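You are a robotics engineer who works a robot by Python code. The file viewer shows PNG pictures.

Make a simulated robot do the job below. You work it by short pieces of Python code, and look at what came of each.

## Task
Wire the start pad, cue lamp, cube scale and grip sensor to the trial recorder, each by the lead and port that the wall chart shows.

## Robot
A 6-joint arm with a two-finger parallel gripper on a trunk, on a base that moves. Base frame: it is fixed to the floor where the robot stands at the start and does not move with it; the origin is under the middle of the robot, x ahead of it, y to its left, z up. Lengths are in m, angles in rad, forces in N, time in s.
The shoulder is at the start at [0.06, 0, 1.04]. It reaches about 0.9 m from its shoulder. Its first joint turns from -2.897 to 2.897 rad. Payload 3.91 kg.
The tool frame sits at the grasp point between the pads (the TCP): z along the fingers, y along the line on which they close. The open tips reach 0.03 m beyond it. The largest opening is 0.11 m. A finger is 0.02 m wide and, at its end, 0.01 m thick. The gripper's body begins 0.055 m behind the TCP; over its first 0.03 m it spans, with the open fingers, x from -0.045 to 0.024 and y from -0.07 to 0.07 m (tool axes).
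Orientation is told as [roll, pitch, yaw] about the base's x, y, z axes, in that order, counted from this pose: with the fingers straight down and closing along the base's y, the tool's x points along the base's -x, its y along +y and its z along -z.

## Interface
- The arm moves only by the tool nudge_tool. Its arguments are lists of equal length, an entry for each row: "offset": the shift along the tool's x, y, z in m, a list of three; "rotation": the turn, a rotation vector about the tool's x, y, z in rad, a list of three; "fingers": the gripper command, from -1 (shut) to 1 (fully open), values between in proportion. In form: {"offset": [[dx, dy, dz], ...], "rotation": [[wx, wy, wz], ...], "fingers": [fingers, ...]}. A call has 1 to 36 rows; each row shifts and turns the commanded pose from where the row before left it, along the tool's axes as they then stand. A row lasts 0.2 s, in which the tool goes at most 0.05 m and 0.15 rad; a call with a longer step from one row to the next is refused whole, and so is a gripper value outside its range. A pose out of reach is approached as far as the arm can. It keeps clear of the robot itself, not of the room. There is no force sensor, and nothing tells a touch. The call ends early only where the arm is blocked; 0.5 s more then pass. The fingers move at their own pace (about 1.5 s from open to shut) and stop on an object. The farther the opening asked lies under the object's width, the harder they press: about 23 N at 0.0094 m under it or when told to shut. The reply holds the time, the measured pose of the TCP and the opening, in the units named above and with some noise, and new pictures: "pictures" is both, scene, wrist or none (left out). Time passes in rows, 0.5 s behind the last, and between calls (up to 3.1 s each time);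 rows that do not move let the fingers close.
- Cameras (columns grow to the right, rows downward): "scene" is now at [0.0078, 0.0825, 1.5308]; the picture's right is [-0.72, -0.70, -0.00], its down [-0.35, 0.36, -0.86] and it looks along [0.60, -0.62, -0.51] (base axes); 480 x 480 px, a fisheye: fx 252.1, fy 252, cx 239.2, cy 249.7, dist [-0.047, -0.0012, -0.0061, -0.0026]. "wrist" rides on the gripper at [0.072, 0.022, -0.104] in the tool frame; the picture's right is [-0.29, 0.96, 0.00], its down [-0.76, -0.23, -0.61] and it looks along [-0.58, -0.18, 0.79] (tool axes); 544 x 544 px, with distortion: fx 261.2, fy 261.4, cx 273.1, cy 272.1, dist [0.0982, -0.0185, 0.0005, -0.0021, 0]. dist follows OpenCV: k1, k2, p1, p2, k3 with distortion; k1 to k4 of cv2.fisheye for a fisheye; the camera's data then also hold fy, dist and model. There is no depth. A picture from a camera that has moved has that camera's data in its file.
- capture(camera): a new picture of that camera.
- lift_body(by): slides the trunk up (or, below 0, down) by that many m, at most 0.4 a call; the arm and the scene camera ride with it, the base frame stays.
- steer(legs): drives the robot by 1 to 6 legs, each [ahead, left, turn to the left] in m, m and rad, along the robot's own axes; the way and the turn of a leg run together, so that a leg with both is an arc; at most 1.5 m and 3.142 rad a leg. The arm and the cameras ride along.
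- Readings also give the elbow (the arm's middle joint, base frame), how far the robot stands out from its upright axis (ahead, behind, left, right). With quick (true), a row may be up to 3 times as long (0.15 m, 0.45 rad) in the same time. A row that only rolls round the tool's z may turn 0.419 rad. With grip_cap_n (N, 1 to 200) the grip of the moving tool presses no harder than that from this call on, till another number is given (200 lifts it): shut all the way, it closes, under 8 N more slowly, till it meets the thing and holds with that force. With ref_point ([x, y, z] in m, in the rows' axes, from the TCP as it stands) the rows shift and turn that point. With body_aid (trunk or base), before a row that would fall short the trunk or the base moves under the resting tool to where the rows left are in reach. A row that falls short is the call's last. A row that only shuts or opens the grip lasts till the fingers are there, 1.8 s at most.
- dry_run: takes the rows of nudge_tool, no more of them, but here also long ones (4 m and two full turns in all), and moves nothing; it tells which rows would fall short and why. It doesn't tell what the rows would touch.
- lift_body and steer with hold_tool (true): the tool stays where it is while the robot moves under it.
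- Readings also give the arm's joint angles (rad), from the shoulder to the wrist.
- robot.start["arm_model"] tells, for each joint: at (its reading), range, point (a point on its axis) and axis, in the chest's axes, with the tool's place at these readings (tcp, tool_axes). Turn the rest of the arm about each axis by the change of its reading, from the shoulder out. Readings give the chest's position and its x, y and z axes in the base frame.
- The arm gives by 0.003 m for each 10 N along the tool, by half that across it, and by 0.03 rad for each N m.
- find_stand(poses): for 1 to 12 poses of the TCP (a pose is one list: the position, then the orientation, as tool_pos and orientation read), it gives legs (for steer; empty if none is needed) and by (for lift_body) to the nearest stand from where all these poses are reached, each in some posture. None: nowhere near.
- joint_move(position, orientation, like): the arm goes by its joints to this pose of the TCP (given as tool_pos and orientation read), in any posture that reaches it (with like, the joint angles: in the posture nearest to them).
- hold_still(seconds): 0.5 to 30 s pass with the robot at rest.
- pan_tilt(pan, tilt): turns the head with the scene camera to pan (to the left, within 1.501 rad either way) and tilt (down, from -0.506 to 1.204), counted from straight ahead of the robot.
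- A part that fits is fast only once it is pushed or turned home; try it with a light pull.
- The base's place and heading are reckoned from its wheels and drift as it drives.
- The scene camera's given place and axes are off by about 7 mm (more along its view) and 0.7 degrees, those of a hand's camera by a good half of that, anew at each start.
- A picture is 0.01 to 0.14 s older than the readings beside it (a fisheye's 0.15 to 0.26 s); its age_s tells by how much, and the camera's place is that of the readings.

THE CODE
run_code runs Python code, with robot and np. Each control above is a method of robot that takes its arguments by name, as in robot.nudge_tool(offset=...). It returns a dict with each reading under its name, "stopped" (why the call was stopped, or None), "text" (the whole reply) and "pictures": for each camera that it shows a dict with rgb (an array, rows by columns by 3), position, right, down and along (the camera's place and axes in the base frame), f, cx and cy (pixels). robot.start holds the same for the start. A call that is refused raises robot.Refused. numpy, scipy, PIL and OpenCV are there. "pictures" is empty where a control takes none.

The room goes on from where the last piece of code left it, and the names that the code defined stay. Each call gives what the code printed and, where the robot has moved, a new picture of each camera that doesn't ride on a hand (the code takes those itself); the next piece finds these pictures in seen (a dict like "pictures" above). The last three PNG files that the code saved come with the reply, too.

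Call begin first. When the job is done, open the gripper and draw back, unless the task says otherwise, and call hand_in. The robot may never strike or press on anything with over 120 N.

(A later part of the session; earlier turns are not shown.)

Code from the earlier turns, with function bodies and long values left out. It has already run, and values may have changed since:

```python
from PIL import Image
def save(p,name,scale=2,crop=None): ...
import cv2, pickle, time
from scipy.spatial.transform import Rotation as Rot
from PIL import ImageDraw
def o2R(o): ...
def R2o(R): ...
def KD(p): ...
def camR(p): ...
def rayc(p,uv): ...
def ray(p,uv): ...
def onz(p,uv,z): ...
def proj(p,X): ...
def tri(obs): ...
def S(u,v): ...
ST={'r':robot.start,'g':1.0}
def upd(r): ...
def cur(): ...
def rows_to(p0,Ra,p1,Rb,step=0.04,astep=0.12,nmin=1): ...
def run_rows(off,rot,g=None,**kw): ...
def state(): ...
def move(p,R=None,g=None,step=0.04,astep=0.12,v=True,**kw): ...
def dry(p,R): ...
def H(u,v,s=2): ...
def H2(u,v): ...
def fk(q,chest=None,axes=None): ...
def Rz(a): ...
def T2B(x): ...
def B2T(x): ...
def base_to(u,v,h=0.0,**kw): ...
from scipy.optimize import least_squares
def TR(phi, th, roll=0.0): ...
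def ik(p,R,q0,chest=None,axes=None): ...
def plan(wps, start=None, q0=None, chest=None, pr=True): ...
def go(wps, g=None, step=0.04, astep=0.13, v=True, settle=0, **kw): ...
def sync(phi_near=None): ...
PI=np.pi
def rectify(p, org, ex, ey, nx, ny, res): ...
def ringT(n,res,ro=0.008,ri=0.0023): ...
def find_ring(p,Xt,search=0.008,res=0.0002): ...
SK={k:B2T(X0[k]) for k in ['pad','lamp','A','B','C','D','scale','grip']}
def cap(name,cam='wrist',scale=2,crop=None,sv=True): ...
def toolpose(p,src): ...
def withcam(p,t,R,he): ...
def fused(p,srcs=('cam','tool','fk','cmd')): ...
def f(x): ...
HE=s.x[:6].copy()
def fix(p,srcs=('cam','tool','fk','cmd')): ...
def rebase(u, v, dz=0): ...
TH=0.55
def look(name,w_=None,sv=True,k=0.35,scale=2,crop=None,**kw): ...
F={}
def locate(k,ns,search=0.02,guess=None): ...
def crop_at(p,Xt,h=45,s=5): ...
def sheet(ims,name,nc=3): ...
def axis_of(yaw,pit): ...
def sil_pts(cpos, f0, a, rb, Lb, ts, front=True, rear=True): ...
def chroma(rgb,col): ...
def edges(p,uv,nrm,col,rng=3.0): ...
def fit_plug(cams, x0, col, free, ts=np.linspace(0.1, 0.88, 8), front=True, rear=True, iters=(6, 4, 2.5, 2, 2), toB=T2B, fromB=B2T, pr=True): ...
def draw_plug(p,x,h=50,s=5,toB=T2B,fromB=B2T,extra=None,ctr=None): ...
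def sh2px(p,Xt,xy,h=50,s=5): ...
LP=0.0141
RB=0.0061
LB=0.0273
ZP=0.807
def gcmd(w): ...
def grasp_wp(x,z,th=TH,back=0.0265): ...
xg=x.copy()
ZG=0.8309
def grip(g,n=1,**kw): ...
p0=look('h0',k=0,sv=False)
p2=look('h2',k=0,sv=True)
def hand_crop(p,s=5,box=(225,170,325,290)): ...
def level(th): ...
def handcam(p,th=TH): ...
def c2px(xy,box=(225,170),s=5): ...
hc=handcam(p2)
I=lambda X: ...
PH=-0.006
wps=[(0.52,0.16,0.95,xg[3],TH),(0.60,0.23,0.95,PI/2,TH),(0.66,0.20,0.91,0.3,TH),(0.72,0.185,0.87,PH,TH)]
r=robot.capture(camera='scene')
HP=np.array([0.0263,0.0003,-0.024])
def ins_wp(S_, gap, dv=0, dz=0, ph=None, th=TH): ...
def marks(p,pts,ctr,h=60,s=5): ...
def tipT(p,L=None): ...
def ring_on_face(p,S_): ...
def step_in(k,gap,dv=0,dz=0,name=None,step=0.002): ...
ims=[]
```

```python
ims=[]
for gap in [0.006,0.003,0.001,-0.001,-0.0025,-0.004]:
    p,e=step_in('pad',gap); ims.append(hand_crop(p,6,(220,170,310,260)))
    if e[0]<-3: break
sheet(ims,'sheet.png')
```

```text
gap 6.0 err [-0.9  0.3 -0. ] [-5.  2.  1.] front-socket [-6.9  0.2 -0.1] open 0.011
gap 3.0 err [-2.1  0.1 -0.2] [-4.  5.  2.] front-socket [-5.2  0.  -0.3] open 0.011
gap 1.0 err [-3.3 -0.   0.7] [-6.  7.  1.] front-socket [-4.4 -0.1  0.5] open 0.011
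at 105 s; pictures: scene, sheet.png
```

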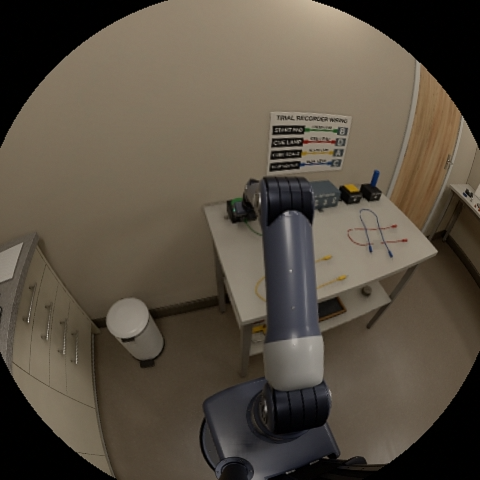

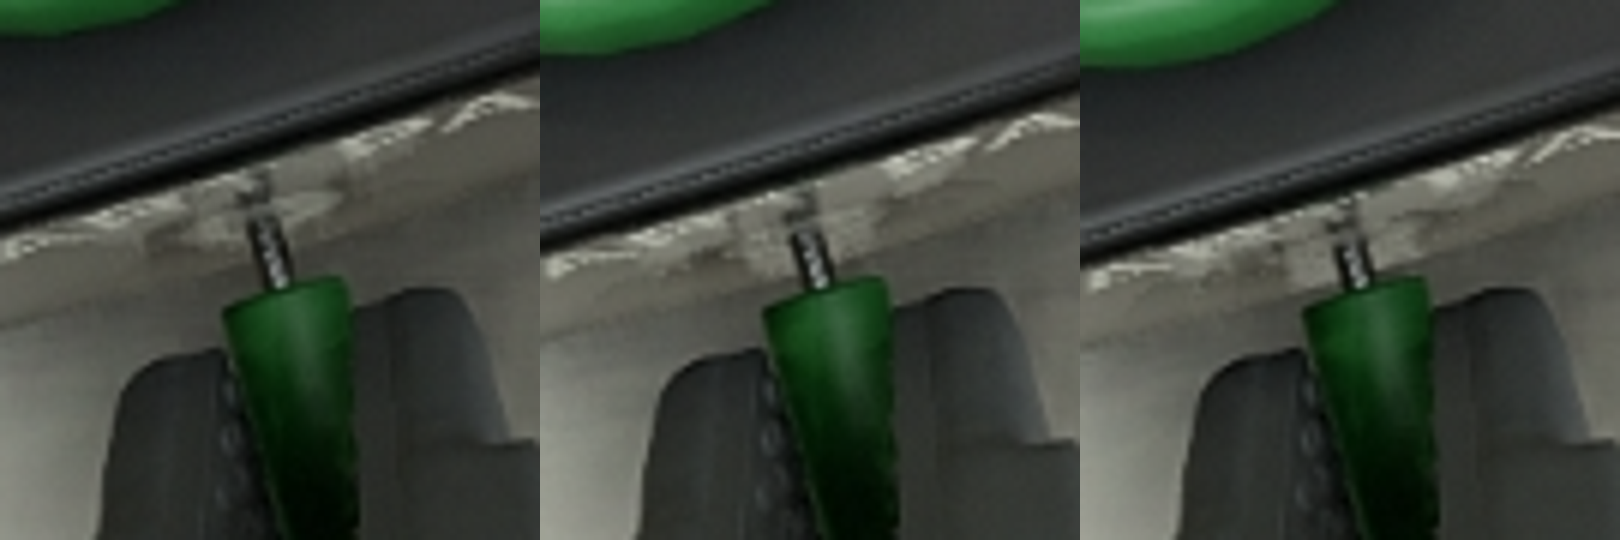

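```python
ims=[]
for gap in [-0.0005,-0.002,-0.0035,-0.005]:
    p,e=step_in('pad',gap); ims.append(hand_crop(p,6,(220,170,310,260)))
    if e[0]<-5.5: break
sheet(ims,'sheet.png',2)
```

```text
gap -0.5 err [-3.7  0.2  0.4] [-5. 10.  1.] front-socket [-3.4  0.1  0.2] open 0.011
gap -2.0 err [-2.8  0.1  1. ] [-5.  9.  1.] front-socket [-1.   0.   0.8] open 0.011
gap -3.5 err [-3.4  0.5  0.7] [-5.  9.  1.] front-socket [-0.1  0.3  0.5] open 0.011
gap -5.0 err [-4.5  0.2  1.2] [-5. 12.  0.] front-socket [0.2 0.1 0.8] open 0.011
at 108 s; pictures: scene, sheet.png
```

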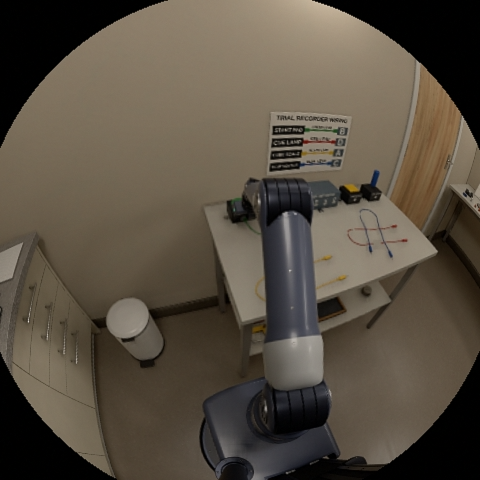

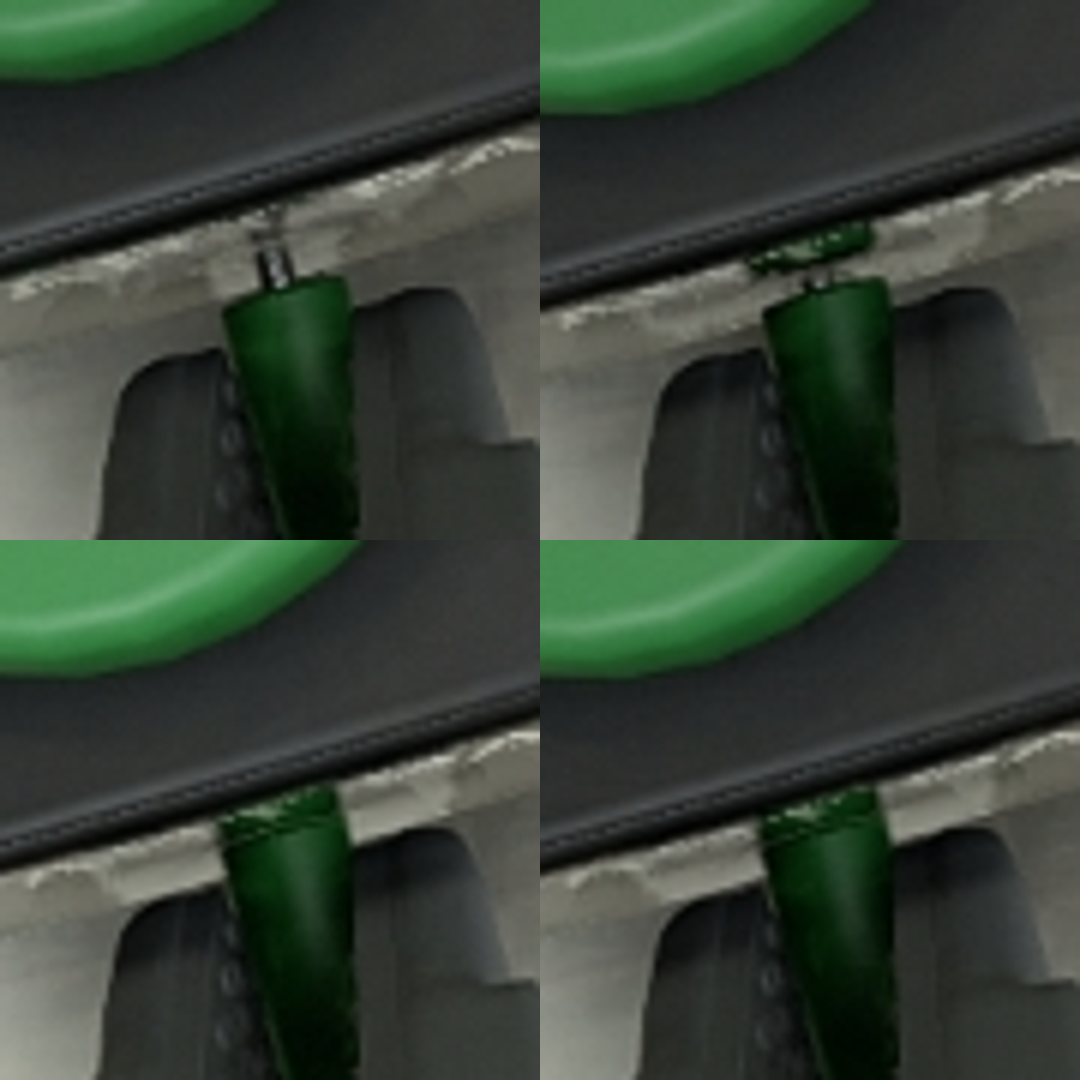

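```python
ims=[]
for gap in [0.0,0.001,-0.004,-0.0005]:
    p,e=step_in('pad',gap); ims.append(hand_crop(p,6,(220,170,310,260)))
grip(gcmd(0.03),2); p=look('o',k=0,sv=False); ims.append(hand_crop(p,6,(220,170,310,260)))
w_=np.array(ST['w']); go([w_+[-0.005,0,0.03,0,0],w_+[-0.04,0,0.06,0,0]],step=0.015,settle=2); p=look('o2')
sheet(ims,'sheet.png',3)
xs=fit_plug([p],[*SK['pad'],PH,0,RB,LB],'g',[0,1,3],front=False); print((xs[:3]-SK['pad'])*1000)
```

```text
gap 0.0 err [ 0.6 -0.2  0.3] [-7. -0.  0.] front-socket [ 0.6 -0.4  0.3] open 0.011
gap 1.0 err [ 1.6 -0.5 -0.2] [-6. -4. -0.] front-socket [ 0.7 -0.6 -0.1] open 0.011
gap -4.0 err [-3.9  0.   0.5] [-5.  6.  1.] front-socket [-0.1 -0.1  0.4] open 0.011
gap -0.5 err [-0.9  0.3 -0. ] [-6. -0.  1.] front-socket [-0.4  0.2 -0. ] open 0.011
opening 0.0299
t 114.3 cmd [ 0.7462  0.1845  0.9148 -0.006   0.55  ] err mm [-0.8 -0.4 -0.5] mrad [-6.  0.  2.] open 0.0299 q [0.236, 0.852, 0.0, 1.094, 0.187, 0.663, 2.793]
plug [0.8128 0.1852 0.8308 0.0074 0.     0.0061 0.0273] rms 0.12 n 20
[0.7909 0.5829 0.    ]
at 114 s; pictures: scene, o2.png, sheet.png
```

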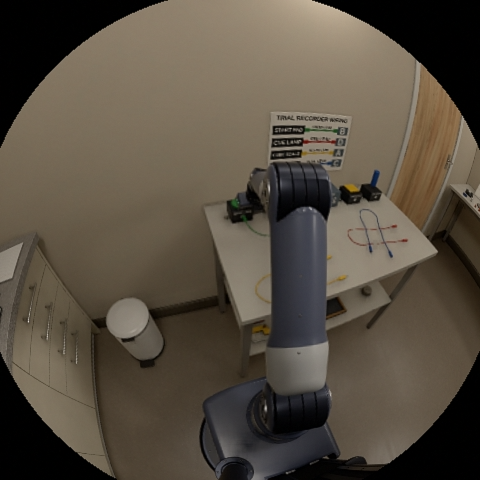

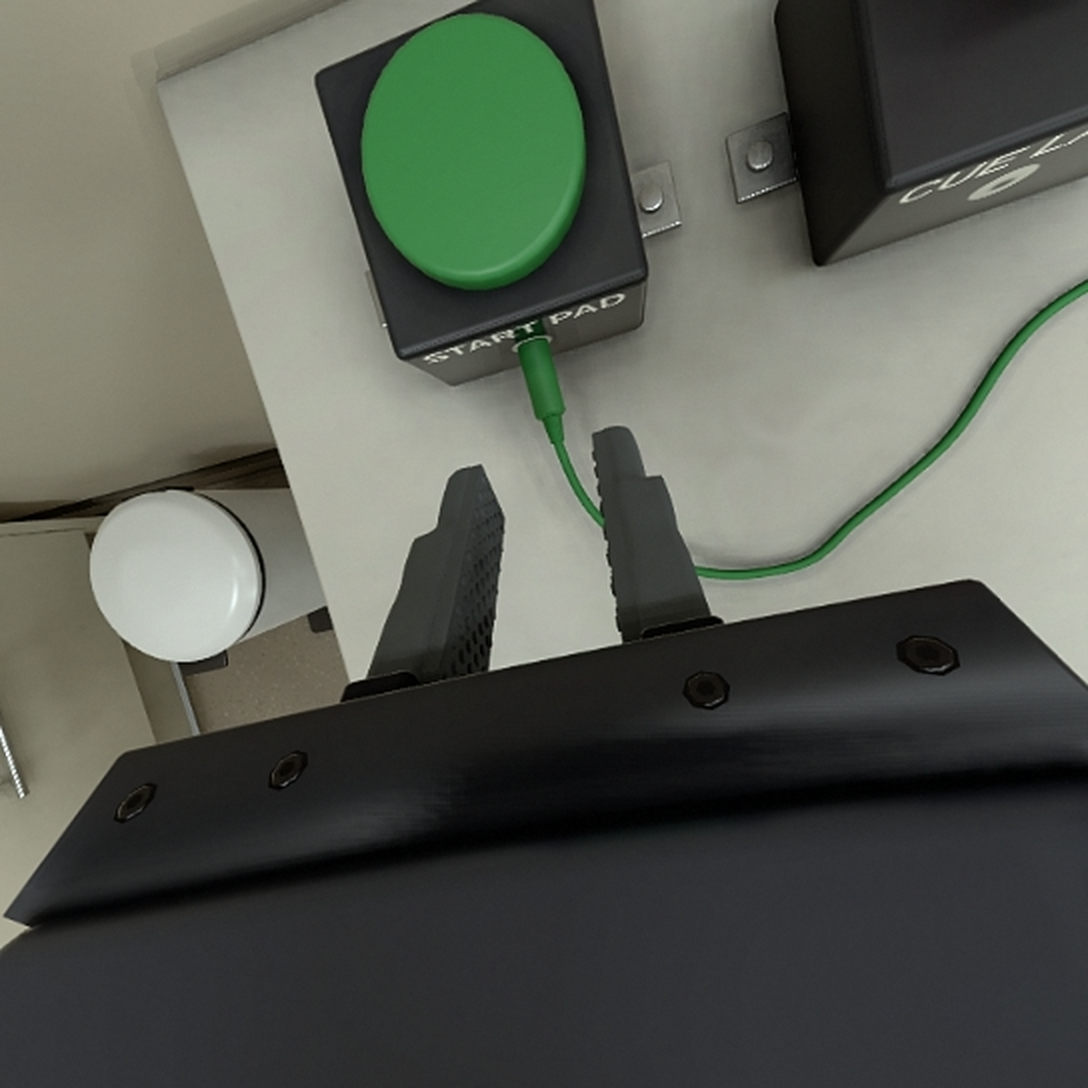

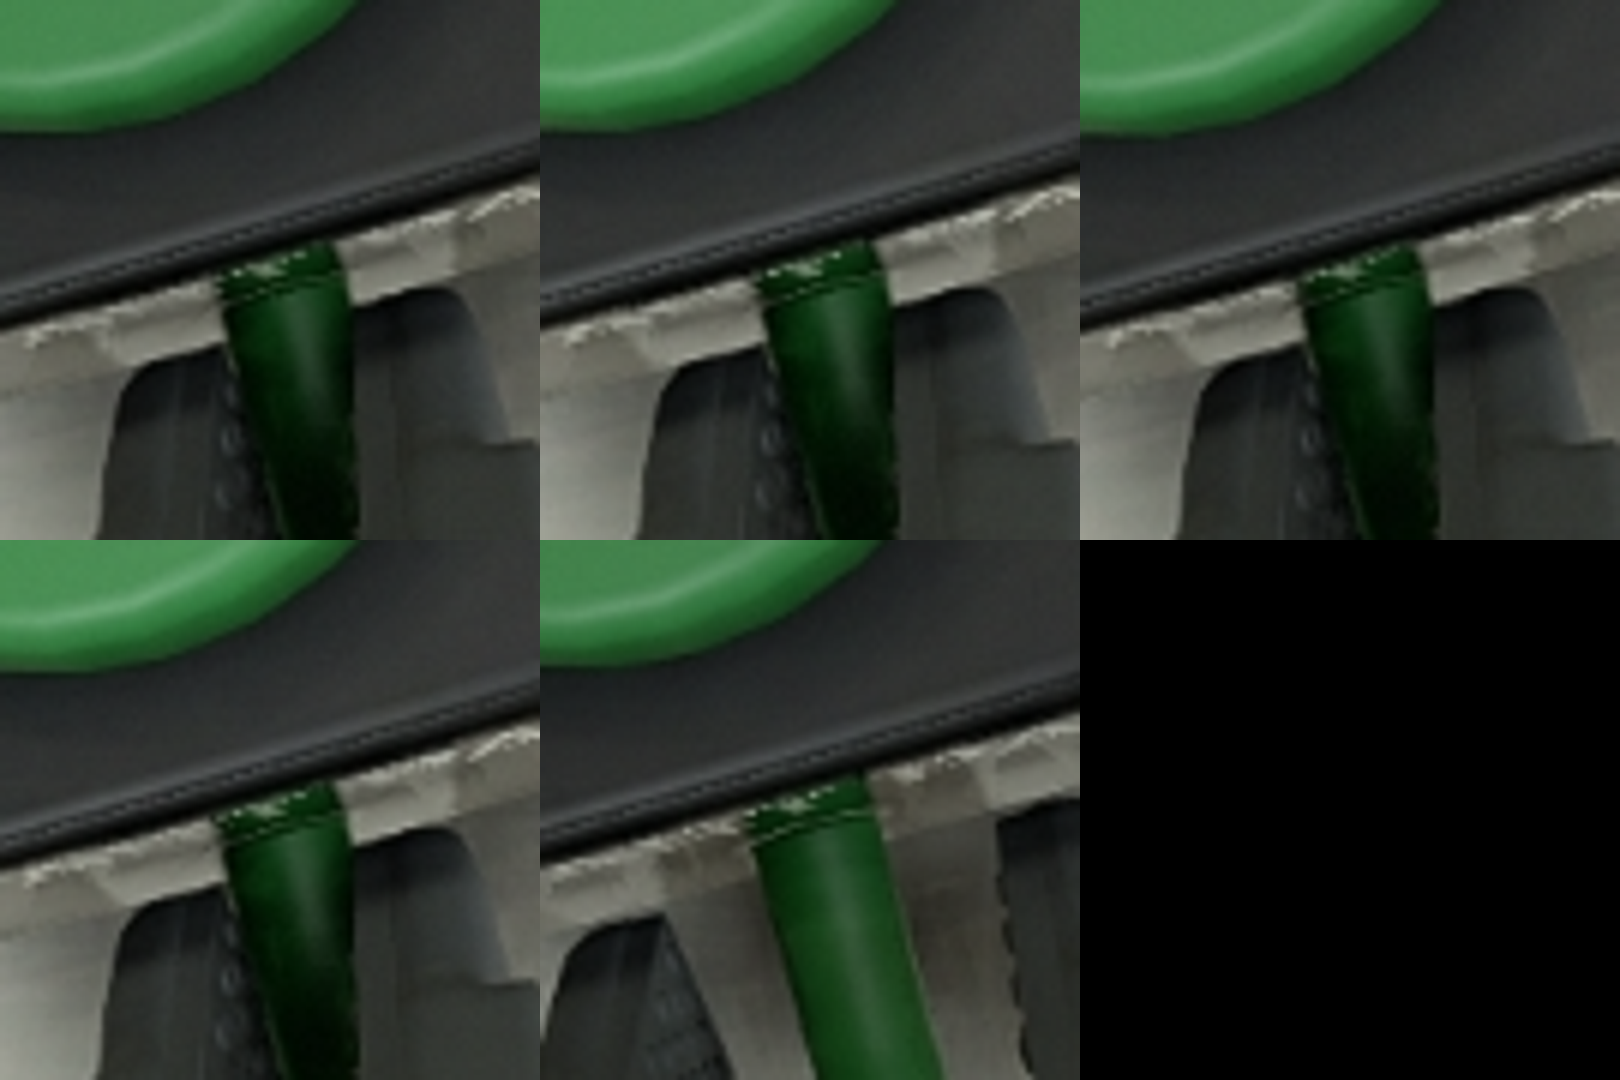

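```python
def ortho(p,u0=0.36,u1=0.92,v0=-0.70,v1=0.35,z=0.804,res=0.001):
    nx=int((v1-v0)/res);ny=int((u1-u0)/res)
    return rectify(p,[(u0+u1)/2,(v0+v1)/2,z],[0,-1,0],[-1,0,0],nx,ny,res)
MASK=np.zeros((544,544),np.uint8); cv2.fillPoly(MASK,[np.array([(2,2),(541,2),(541,285),(510,275),(435,205),(400,185),(370,190),(372,235),(420,298),(160,350),(195,275),(178,246),(160,250),(125,290),(85,360),(60,368),(2,440)])],255)
def mosaic(ps,name,u0=0.36,u1=0.92,v0=-0.70,v1=0.35,res=0.00075):
    acc=None
    for p in ps:
        im=ortho(p,u0,u1,v0,v1,res=res).astype(np.float32)
        q=dict(p); yy,xx=np.mgrid[:544,:544]; wgt=(MASK>0)*np.clip(255-0.6*np.hypot(xx-272,yy-200),5,255); q['rgb']=np.dstack([wgt.astype(np.uint8)]*3)
        m=ortho(q,u0,u1,v0,v1,res=res)[...,0].astype(np.float32)
        ny,nx=m.shape; U,V=np.meshgrid(np.linspace(u1,u0,ny),np.linspace(v1,v0,nx),indexing='ij'); X=T2B(np.stack([U,V,U*0+.804],-1))-p['position']; X/=np.linalg.norm(X,axis=-1,keepdims=True); m[(X@p['along'])<0.55]=0
        if acc is None: acc=im.copy();best=m; acc[m<4]=0
        else: k=(m>best)&(m>4); acc[k]=im[k]; best=np.maximum(best,m)
    im=Image.fromarray(acc.astype(np.uint8)); d=ImageDraw.Draw(im)
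    for u in np.arange(np.ceil(u0*10)/10,u1,0.1): d.text((2,(u1-u)/res-5),'%.1f'%u,fill=(255,0,255))
    for v in np.arange(np.ceil(v0*10)/10,v1,0.1): d.text(((v1-v)/res-8,im.height-12),'%.1f'%v,fill=(255,0,255))
    for u in np.arange(np.ceil(u0*10)/10,u1,0.1):
        for v in np.arange(np.ceil(v0*10)/10,v1,0.1): d.ellipse([(v1-v)/res-1,(u1-u)/res-1,(v1-v)/res+1,(u1-u)/res+1],fill=(255,0,255))
    im.save(name)
go([(0.66,0.2,1.0,0.2,0.4),(0.55,0.25,1.02,PI,0.0)],g=1.0)
rebase(0.035,-0.29)
upd(robot.pan_tilt(pan=0.0,tilt=0.8))
sv_=[(0.60,-0.3,1.04,PI,0.1),(0.60,0.0,1.02,PI,0.1)]
plan(sv_)
ps=[look('v%d'%i,w_,sv=False) for i,w_ in enumerate(sv_)]
mosaic(ps,'map.png')
```

```text
t 120.3 cmd [0.55   0.25   1.02   3.1416 0.    ] err mm [-0.2  1.5  0.3] mrad [-2. -1. -2.] open 0.1099 q [0.143, 0.456, 0.0, 1.307, -0.002, 1.377, -0.14]
t 123.8 pos [0.4684, -0.4604, 1.0205] ori [-0.004, 0.0, -0.209] open 0.1099 q [0.141, 0.454, 0.0, 1.307, -0.002, 1.379, -0.14] base [-0.0198, -0.293, -0.202] chest z 0.9794
base in table frame [ 0.0398 -0.291   0.    ] 0.0014999999999999736
sync [ 0.5517 -0.3564  1.0205  3.1361  0.    ]
[ 0.6    -0.3     1.04    3.1416  0.1   ] q [ 0.02  0.62  0.    1.   -0.    1.61 -0.02] margin 0.39 err 0.0000 minq5 1.49
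[0.6    0.     1.02   3.1416 0.1   ] q [-0.51  0.87  0.    0.64  0.05  1.71  0.51] margin 0.30 err 0.0000 minq5 1.61
t 126.7 cmd [ 0.6    -0.3     1.04    3.1416  0.1   ] err mm [-0.3 -1.6  0. ] mrad [3. 1. 2.] open 0.1099 q [0.019, 0.62, 0.0, 1.009, 0.002, 1.613, -0.023]
t 129.7 cmd [0.6    0.     1.02   3.1416 0.1   ] err mm [ 0.5 -0.1  1.1] mrad [-2.  1.  1.] open 0.1099 q [-0.51, 0.869, 0.0, 0.646, 0.049, 1.714, 0.511]
at 130 s; pictures: scene, map.png
```

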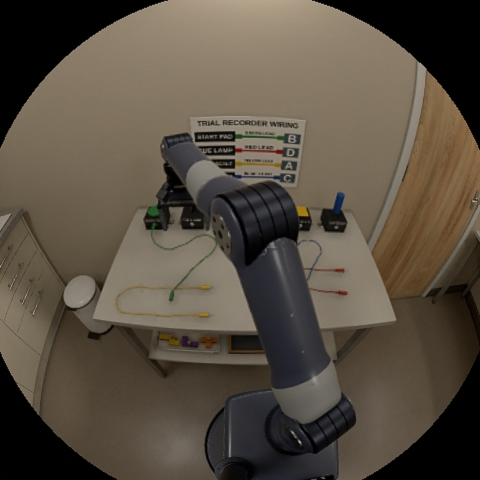

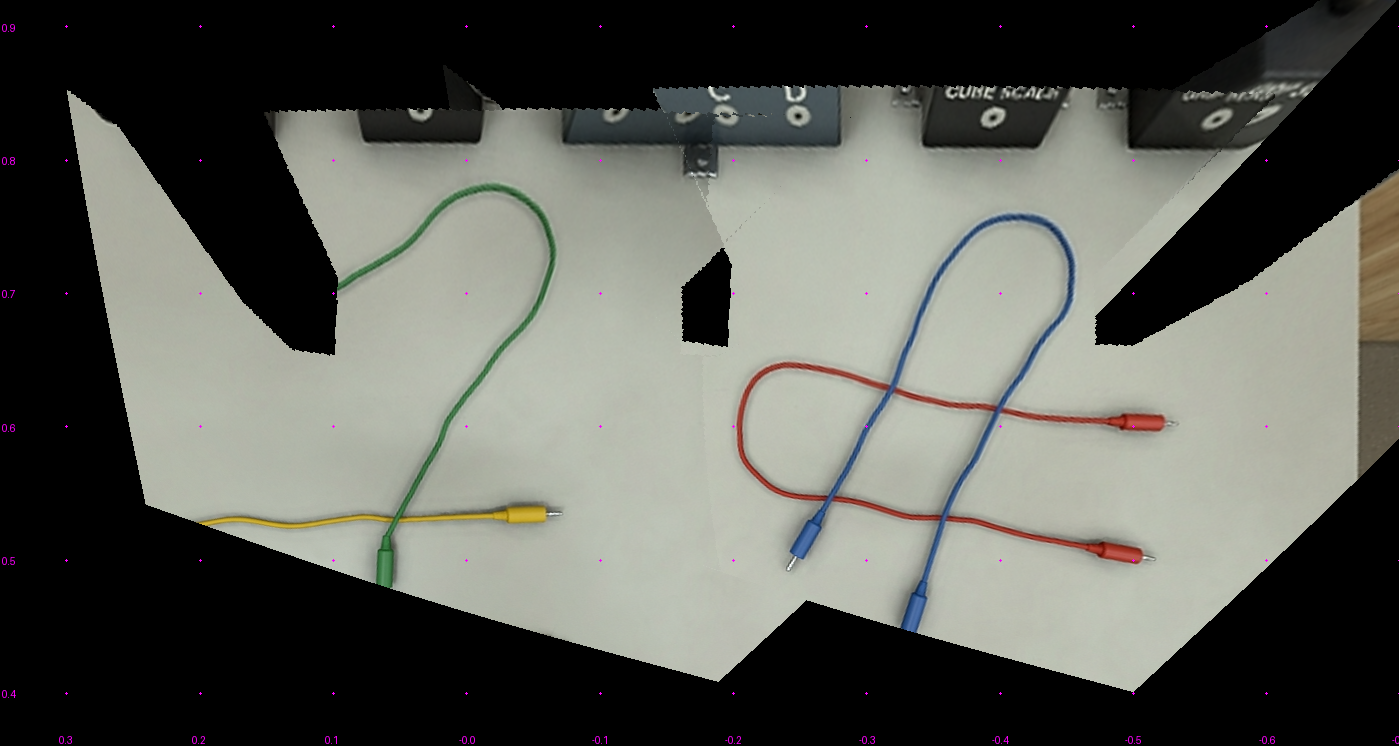

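```python
def aim(front,yaw,col,tag,open_w=0.034):
    x=np.array([front[0],front[1],ZP,yaw,0,RB,LB])
    pa=look(tag+'a',grasp_wp(x,0.90),sv=False,g=gcmd(open_w+0.02))
    x=fit_plug([pa],x,col,[0,1,3],iters=(9,7,5,3,2,2))
    pb=look(tag+'b',grasp_wp(x,0.85),sv=True,g=gcmd(open_w))
    x=fit_plug([pb],x,col,[0,1,3])
    sheet([draw_plug(pa,x),draw_plug(pb,x)],'sheet.png')
    return x
print(plan([(0.515,0.06,0.9,PI,TH),(0.515,0.06,0.83,PI,TH),(0.515,0.05,0.92,PI,TH),(0.55,-0.25,0.93,1.5*PI,TH),(0.62,-0.25,0.92,1.8*PI,TH),(0.70,-0.154,0.86,2*PI,TH),(0.79,-0.154,0.855,2*PI,TH)]))
go((0.53,0.05,0.97,PI,0.4))
xg=aim((0.481,0.061),PI,'g','gr')
```

```text
[0.515  0.06   0.9    3.1416 0.55  ] q [-0.59  1.08  0.    0.71  0.3   1.81  0.59] margin 0.20 err 0.0000 minq5 1.74
[0.515  0.06   0.83   3.1416 0.55  ] q [-0.59  1.17  0.    0.75  0.3   1.68  0.55] margin 0.26 err 0.0000 minq5 1.68
[0.515  0.05   0.92   3.1416 0.55  ] q [-0.58  1.04  0.    0.72  0.3   1.84  0.59] margin 0.17 err 0.0000 minq5 1.76
[ 0.55   -0.25    0.93    4.7124  0.55  ] q [-0.32  0.63  0.    1.43 -0.54  1.31 -1.05] margin 0.13 err 0.0000 minq5 1.31
[ 0.62   -0.25    0.92    5.6549  0.55  ] q [-0.23  0.59  0.    1.54 -0.63  0.73 -1.86] margin 0.80 err 0.0000 minq5 0.73
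[ 0.7    -0.154   0.86    6.2832  0.55  ] q [-0.27  0.83  0.    1.33 -0.31  0.47 -2.63] margin 0.37 err 0.0000 minq5 0.47
[ 0.79   -0.154   0.855   6.2832  0.55  ] q [-0.23  1.05  0.    0.92 -0.2   0.64 -2.79] margin 0.21 err 0.0000 minq5 0.55
True
t 130.7 cmd [0.53   0.05   0.97   3.1416 0.4   ] err mm [ 0.8 -0.9  1.5] mrad [-1. -0.  3.] open 0.1099 q [-0.59, 0.953, 0.0, 0.688, 0.223, 1.833, 0.607]
t 131.7 cmd [0.5075 0.061  0.9    3.1416 0.55  ] err mm [-1.7 -1.1 -0.3] mrad [-4. -3.  0.] open 0.0537 q [-0.6, 1.052, 0.0, 0.757, 0.3, 1.787, 0.593]
plug [0.4806 0.0618 0.807  3.0952 0.     0.0061 0.0273] rms 0.21 n 24
t 132.8 cmd [0.5071 0.0606 0.85   3.0952 0.55  ] err mm [ 0.3 -1.1  0.1] mrad [ 0. -0.  2.] open 0.0336 q [-0.592, 1.112, 0.0, 0.805, 0.318, 1.677, 0.595]
plug [0.4807 0.0613 0.807  3.096  0.     0.0061 0.0273] rms 0.2 n 24
at 133 s; pictures: scene, grb.png, sheet.png
```

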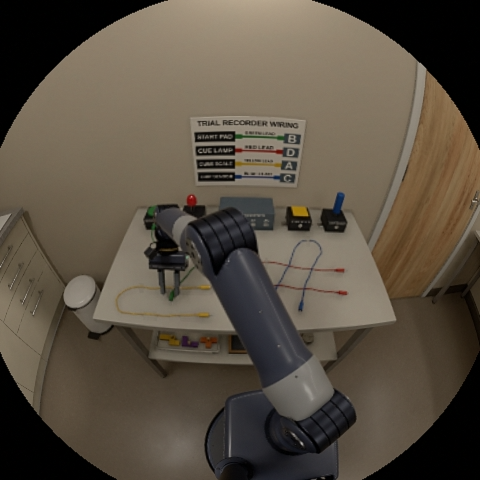

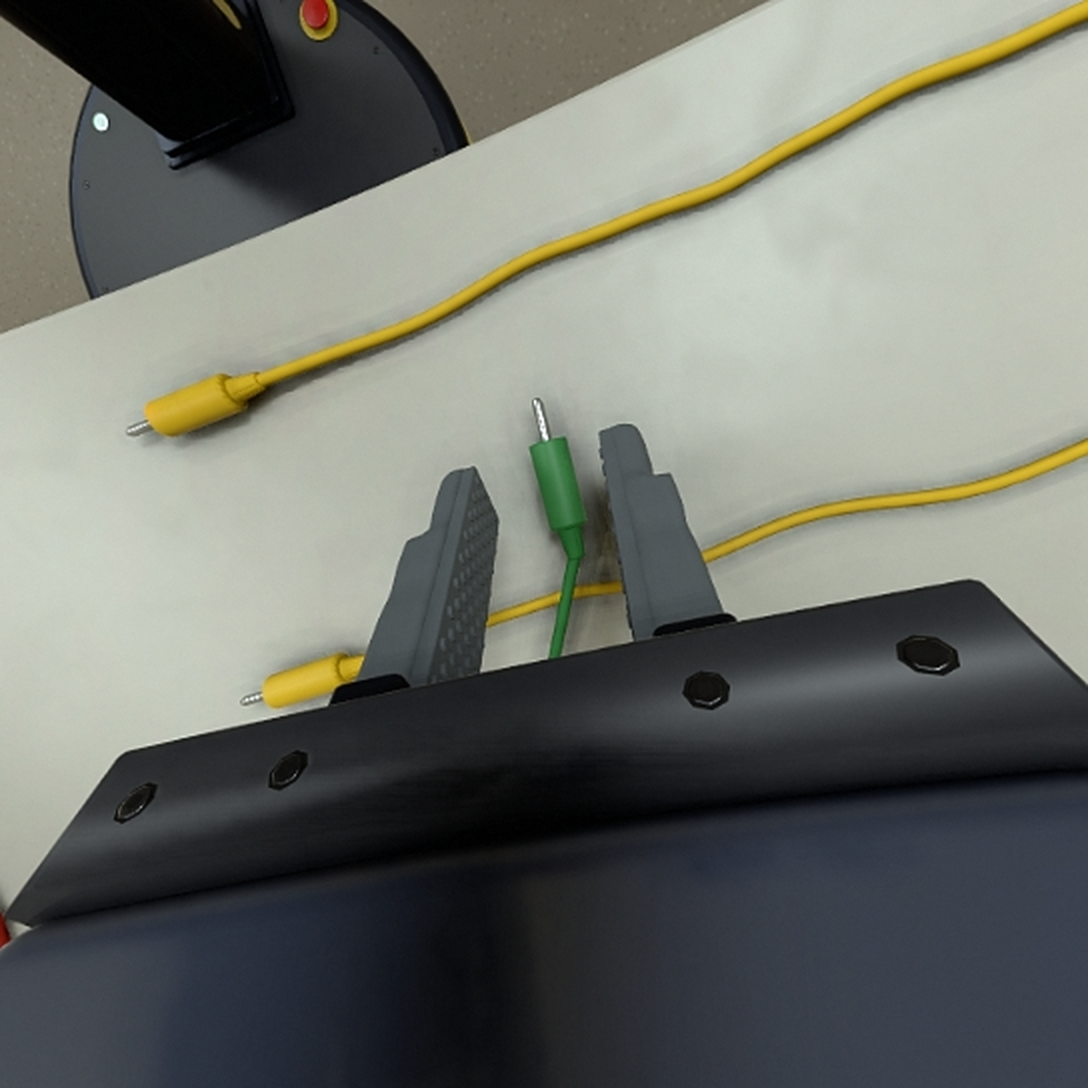

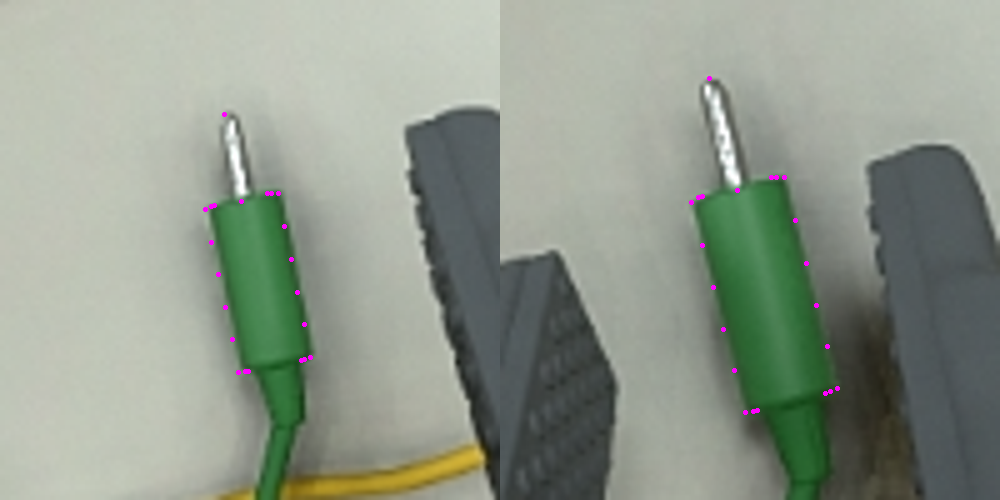

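```python
REF=F['h2']
def take(x,col,tag,lift=0.03):
    global HP
    pc=look(tag+'c',grasp_wp(x,0.836),sv=False,step=0.01,v=False)
    x=x.copy(); x2=fit_plug([pc],x,col,[0,1,3],iters=(3,2,2),pr=False); x[:2]=x2[:2]; x[3]=(x[3]+x2[3])/2
    p0=look(tag+'0',grasp_wp(x,ZG),k=0,sv=False,step=0.01)
    grip(-1,2); p1=look(tag+'1',k=0,sv=False)
    zs=[B2T(p0['ft'])[2],B2T(p1['ft'])[2],ZG]; hz=ZP-np.mean(zs)
    xh=fit_plug([handcam(p0)],[0.0265,0,hz,0,0,RB,LB],col,[0,1,3],toB=I,fromB=I,iters=(3,2,2))
    HP=np.array([xh[0],0.0003,hz]); print('z',np.round(zs,4),'HP',HP)
    p2=look(tag+'2',grasp_wp(x,ZG+lift),k=0,sv=False,step=0.01)
    sheet([hand_mark(p) for p in (p0,p1,p2)],'sheet.png')
    return x
def hand_mark(p,s=5,box=(225,170,325,290)):
    im=hand_crop(p,s,box); d=ImageDraw.Draw(im)
    for q in proj(handcam(p),[HP,HP+[LP,0,0],HP+[0,RB,0],HP-[0,RB,0],HP+[-LB,RB,0]]):
        q=(q-box[:2]+0.5)*s-0.5; d.ellipse([q[0]-1.5,q[1]-1.5,q[0]+1.5,q[1]+1.5],fill=(255,0,255))
    return im
xg=take(xg,'g','gr')
```

```text
t 134.8 cmd [0.5072 0.0605 0.8309 3.0973 0.55  ] err mm [1.  0.3 0.5] mrad [ 2. -0. -1.] open 0.0336 q [-0.593, 1.141, 0.0, 0.806, 0.318, 1.646, 0.585]
opening 0.011
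plug [ 0.0267  0.0003 -0.0241  0.0012  0.      0.0061  0.0273] rms 0.29 n 24
z [0.8311 0.8313 0.8309] HP [ 0.0267  0.0003 -0.0241]
t 137.3 cmd [0.5072 0.0605 0.8609 3.0973 0.55  ] err mm [ 1.1  0.4 -0.5] mrad [-1.  3. -1.] open 0.011 q [-0.593, 1.103, 0.0, 0.789, 0.319, 1.702, 0.606]
at 137 s; pictures: scene, sheet.png
```

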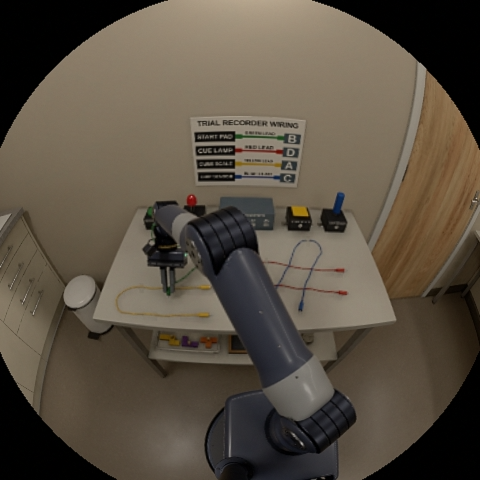

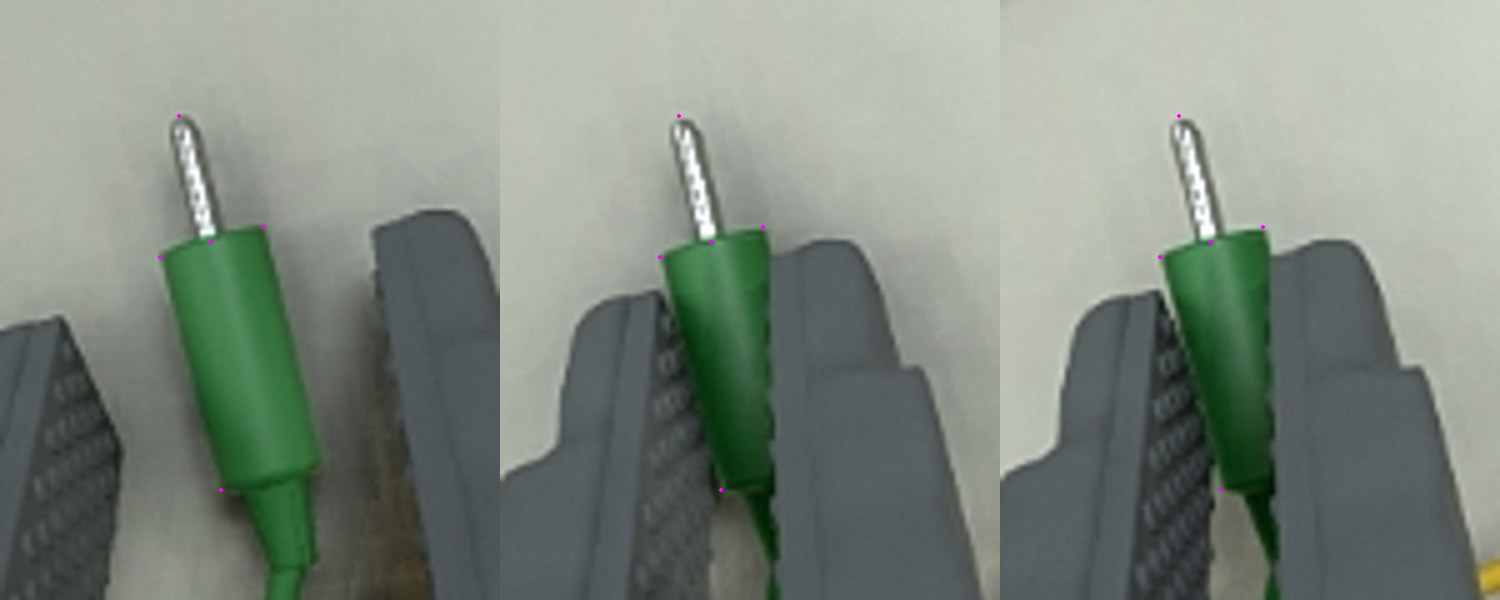

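```python
HP[1]=0.0001
def scene_zoom(name='s.png',box=(90,180,410,340),s=4):
    r=robot.capture(camera='scene'); save(r['pictures']['scene'],name,s,box); return r['pictures']['scene']
def approach(k,tag,gaps=(0.085,0.055,0.032)):
    ims=[];Xs=[];o=[]
    for i,gap in enumerate(gaps):
        p=look(tag+'n%d'%i,ins_wp(SK[k],gap),sv=(i==1),step=0.02)
        uv,s_,_=find_ring(p,SK[k],0.015 if i==0 else 0.006,0.0003 if i==0 else 0.0002)
        if uv is None or s_<0.85: print('ring not found',s_); ims.append(marks(p,[SK[k],tipT(p)],SK[k],h=70,s=4)); continue
        d=B2T(ray(p,uv)[0]); c=B2T(p['position']); X=c+(SK[k][2]-c[2])/d[2]*d; Xs.append(X); o.append((p,uv))
        print('ring',X,round(s_,2),'tip',tipT(p)); SK[k]=np.average(Xs,0,weights=np.arange(1,len(Xs)+1))
        ims.append(marks(p,[SK[k],tipT(p)],(SK[k]+tipT(p))/2 if i else SK[k],h=70,s=4))
    if len(o)>1: print('tri',B2T(tri(o)[0]))
    print('socket',k,SK[k]); sheet(ims,'sheet.png')
PH=2*PI-0.006
go([(0.515,0.04,0.91,PI+0.1,TH),(0.54,-0.22,0.92,1.5*PI,TH)],step=0.025,astep=0.1); scene_zoom()
go([(0.62,-0.23,0.91,1.8*PI,TH),(0.68,-0.17,0.88,PH,TH)],step=0.025,astep=0.1)
SK['B'][2]=0.8308
approach('B','gr')
```

```text
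t 141.9 cmd [ 0.54   -0.22    0.92    4.7124  0.55  ] err mm [ 1.6  0.2 -0.1] mrad [ 1.  3. -2.] open 0.011 q [-0.386, 0.656, 0.0, 1.429, -0.522, 1.319, -0.984]
t 145.9 cmd [ 0.68   -0.17    0.88    6.2772  0.55  ] err mm [2.1 1.3 0. ] mrad [ 5.  2. -5.] open 0.011 q [-0.253, 0.752, 0.0, 1.408, -0.297, 0.463, -2.649]
t 147.0 cmd [ 0.6975 -0.154   0.8549  6.2772  0.55  ] err mm [ 1.   0.2 -2. ] mrad [ 3.  2. -6.] open 0.011 q [-0.274, 0.84, 0.0, 1.333, -0.33, 0.456, -2.599]
ring [ 0.8103 -0.1516  0.8308] 0.95 tip [ 0.7394 -0.154   0.8297]
t 148.1 cmd [ 0.7286 -0.1512  0.8549  6.2772  0.55  ] err mm [ 0.8 -0.8 -0.2] mrad [3. 1. 4.] open 0.011 q [-0.262, 0.902, 0.0, 1.204, -0.271, 0.515, -2.679]
ring [ 0.8108 -0.1515  0.8308] 0.96 tip [ 0.7702 -0.1514  0.8309]
t 149.2 cmd [ 0.7519 -0.1513  0.8549  6.2772  0.55  ] err mm [ 2.2  1.5 -0.3] mrad [ 3. -1.  2.] open 0.011 q [-0.253, 0.956, 0.0, 1.1, -0.241, 0.562, -2.717]
ring [ 0.8116 -0.1515  0.8308] 0.95 tip [ 0.7941 -0.1506  0.8307]
tri [ 0.8126 -0.151   0.8274]
socket B [ 0.8111 -0.1515  0.8308]
at 149 s; pictures: scene, s.png, grn1.png, sheet.png
```

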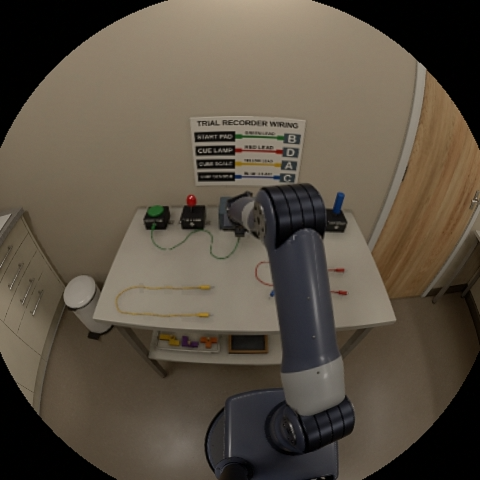

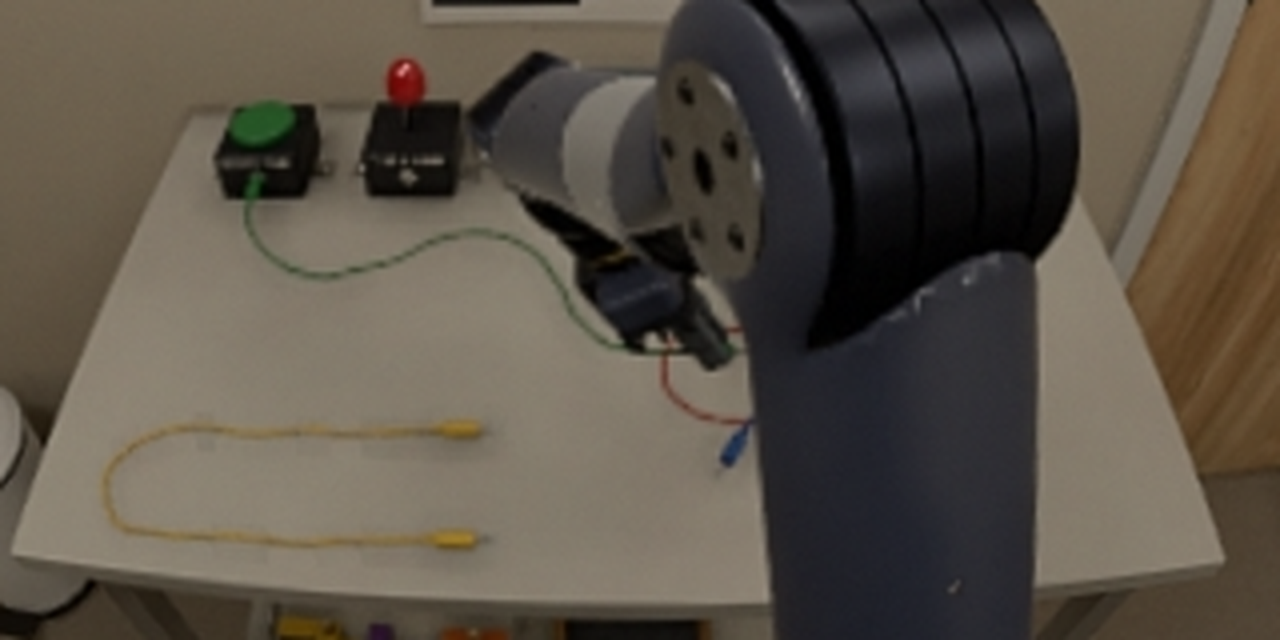

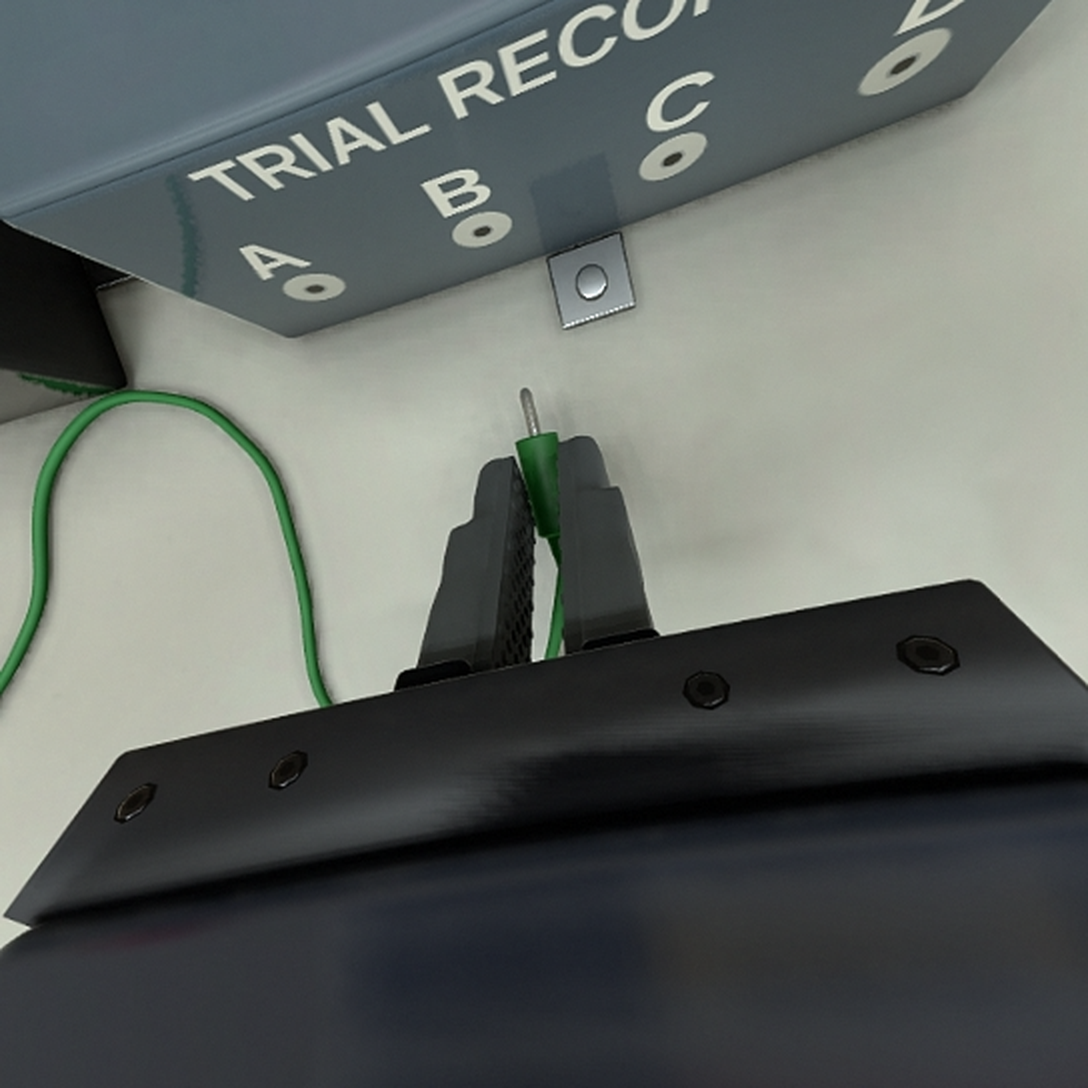

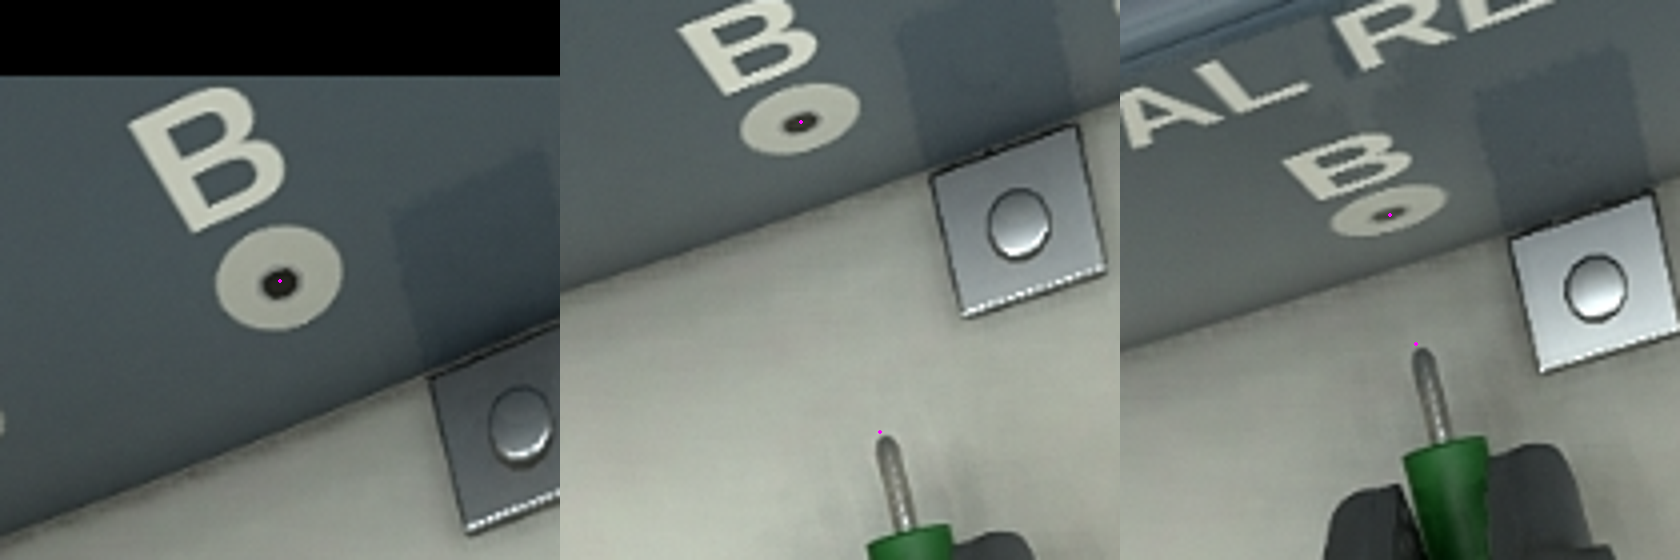

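```python
def rec_fit(p,guess,which):
    # the recorder's ports lie 0.05 apart on a level line; returns the place of port `which` and the line's turn
    o=[]
    for i,k in enumerate('ABCD'):
        j=i-'ABCD'.index(which); X=guess+np.array([-0.0003*j,-0.05*j,0]); u=proj(p,T2B(X))[0]
        if u.min()<14 or u.max()>530: continue
        uv,s_,_=find_ring(p,X,0.005)
        if s_>0.9: o.append((j,uv))
    if len(o)<2: return None
    def f(z): return np.r_[np.concatenate([proj(p,T2B(z[:3]+Rz(z[3])@np.array([0,-0.05*j,0])))[0]-uv for j,uv in o]),(z[3]+0.006)/0.02]
    s=least_squares(f,np.r_[guess,-0.006]); return s.x,np.sqrt(np.mean(s.fun**2)).round(2),len(o)
for n in ['grn0','grn1','grn2']: print(n,rec_fit(F[n],SK['B'],'B'),tipT(F[n]))
sheet([hand_mark(F[n],7,(235,180,305,285)) for n in ['gr2','grn0','grn2']],'sheet.png')
```

```text
grn0 (array([ 0.8108, -0.1515,  0.8302, -0.0076]), np.float64(0.04), 2) [ 0.7394 -0.154   0.8297]
grn1 (array([ 0.811 , -0.1515,  0.8305, -0.0093]), np.float64(0.06), 4) [ 0.7702 -0.1514  0.8309]
grn2 (array([ 0.8116, -0.1515,  0.8308, -0.0099]), np.float64(0.07), 4) [ 0.7941 -0.1506  0.8307]
at 149 s; pictures: sheet.png
```

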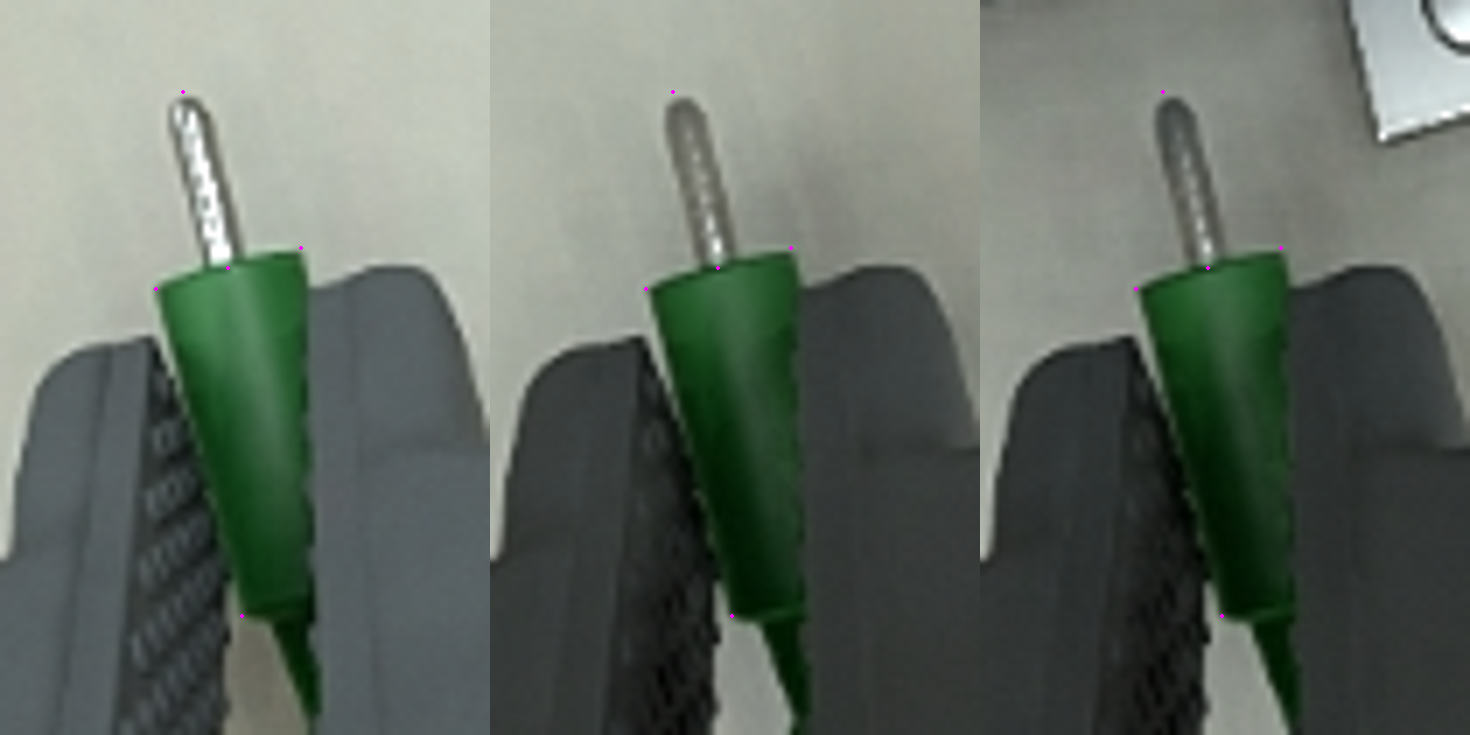

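```python
SK['B']=np.array([0.8113,-0.1515,0.8307])
def enter(k,dv=0,dz=0,gaps=(0.018,0.012,0.009)):
    ims=[]
    for gap in gaps:
        p,e=step_in(k,gap,dv,dz,step=0.005 if gap>0.016 else 0.002); ims.append(hand_crop(p,6,(220,160,310,260)))
        if e[0]<-2.0: print('lagging');break
    sheet(ims,'sheet.png')
p=look('x',ins_wp(SK['B'],0.024,0.0005),sv=False); print(rec_fit(p,SK['B'],'B'),tipT(p))
enter('B',0.0005)
```

```text
t 150.1 cmd [ 0.7606 -0.1508  0.8548  6.2772  0.55  ] err mm [ 0.5 -0.4 -0.2] mrad [4. 2. 6.] open 0.011 q [-0.25, 0.976, 0.0, 1.061, -0.232, 0.581, -2.731]
(array([ 0.8114, -0.1516,  0.8308, -0.0096]), np.float64(0.06), 4) [ 0.8019 -0.1505  0.8306]
gap 18.0 err [-0.4  0.5  0.3] [-7.  2. -5.] front-socket [-18.5   0.8   0.2] open 0.011
gap 12.0 err [-0.9  0.4  0.6] [-7.  2. -5.] front-socket [-13.    0.7   0.5] open 0.011
gap 9.0 err [-0.5  0.1  0.5] [-6.  2. -4.] front-socket [-9.5  0.4  0.5] open 0.011
at 153 s; pictures: scene, sheet.png
```

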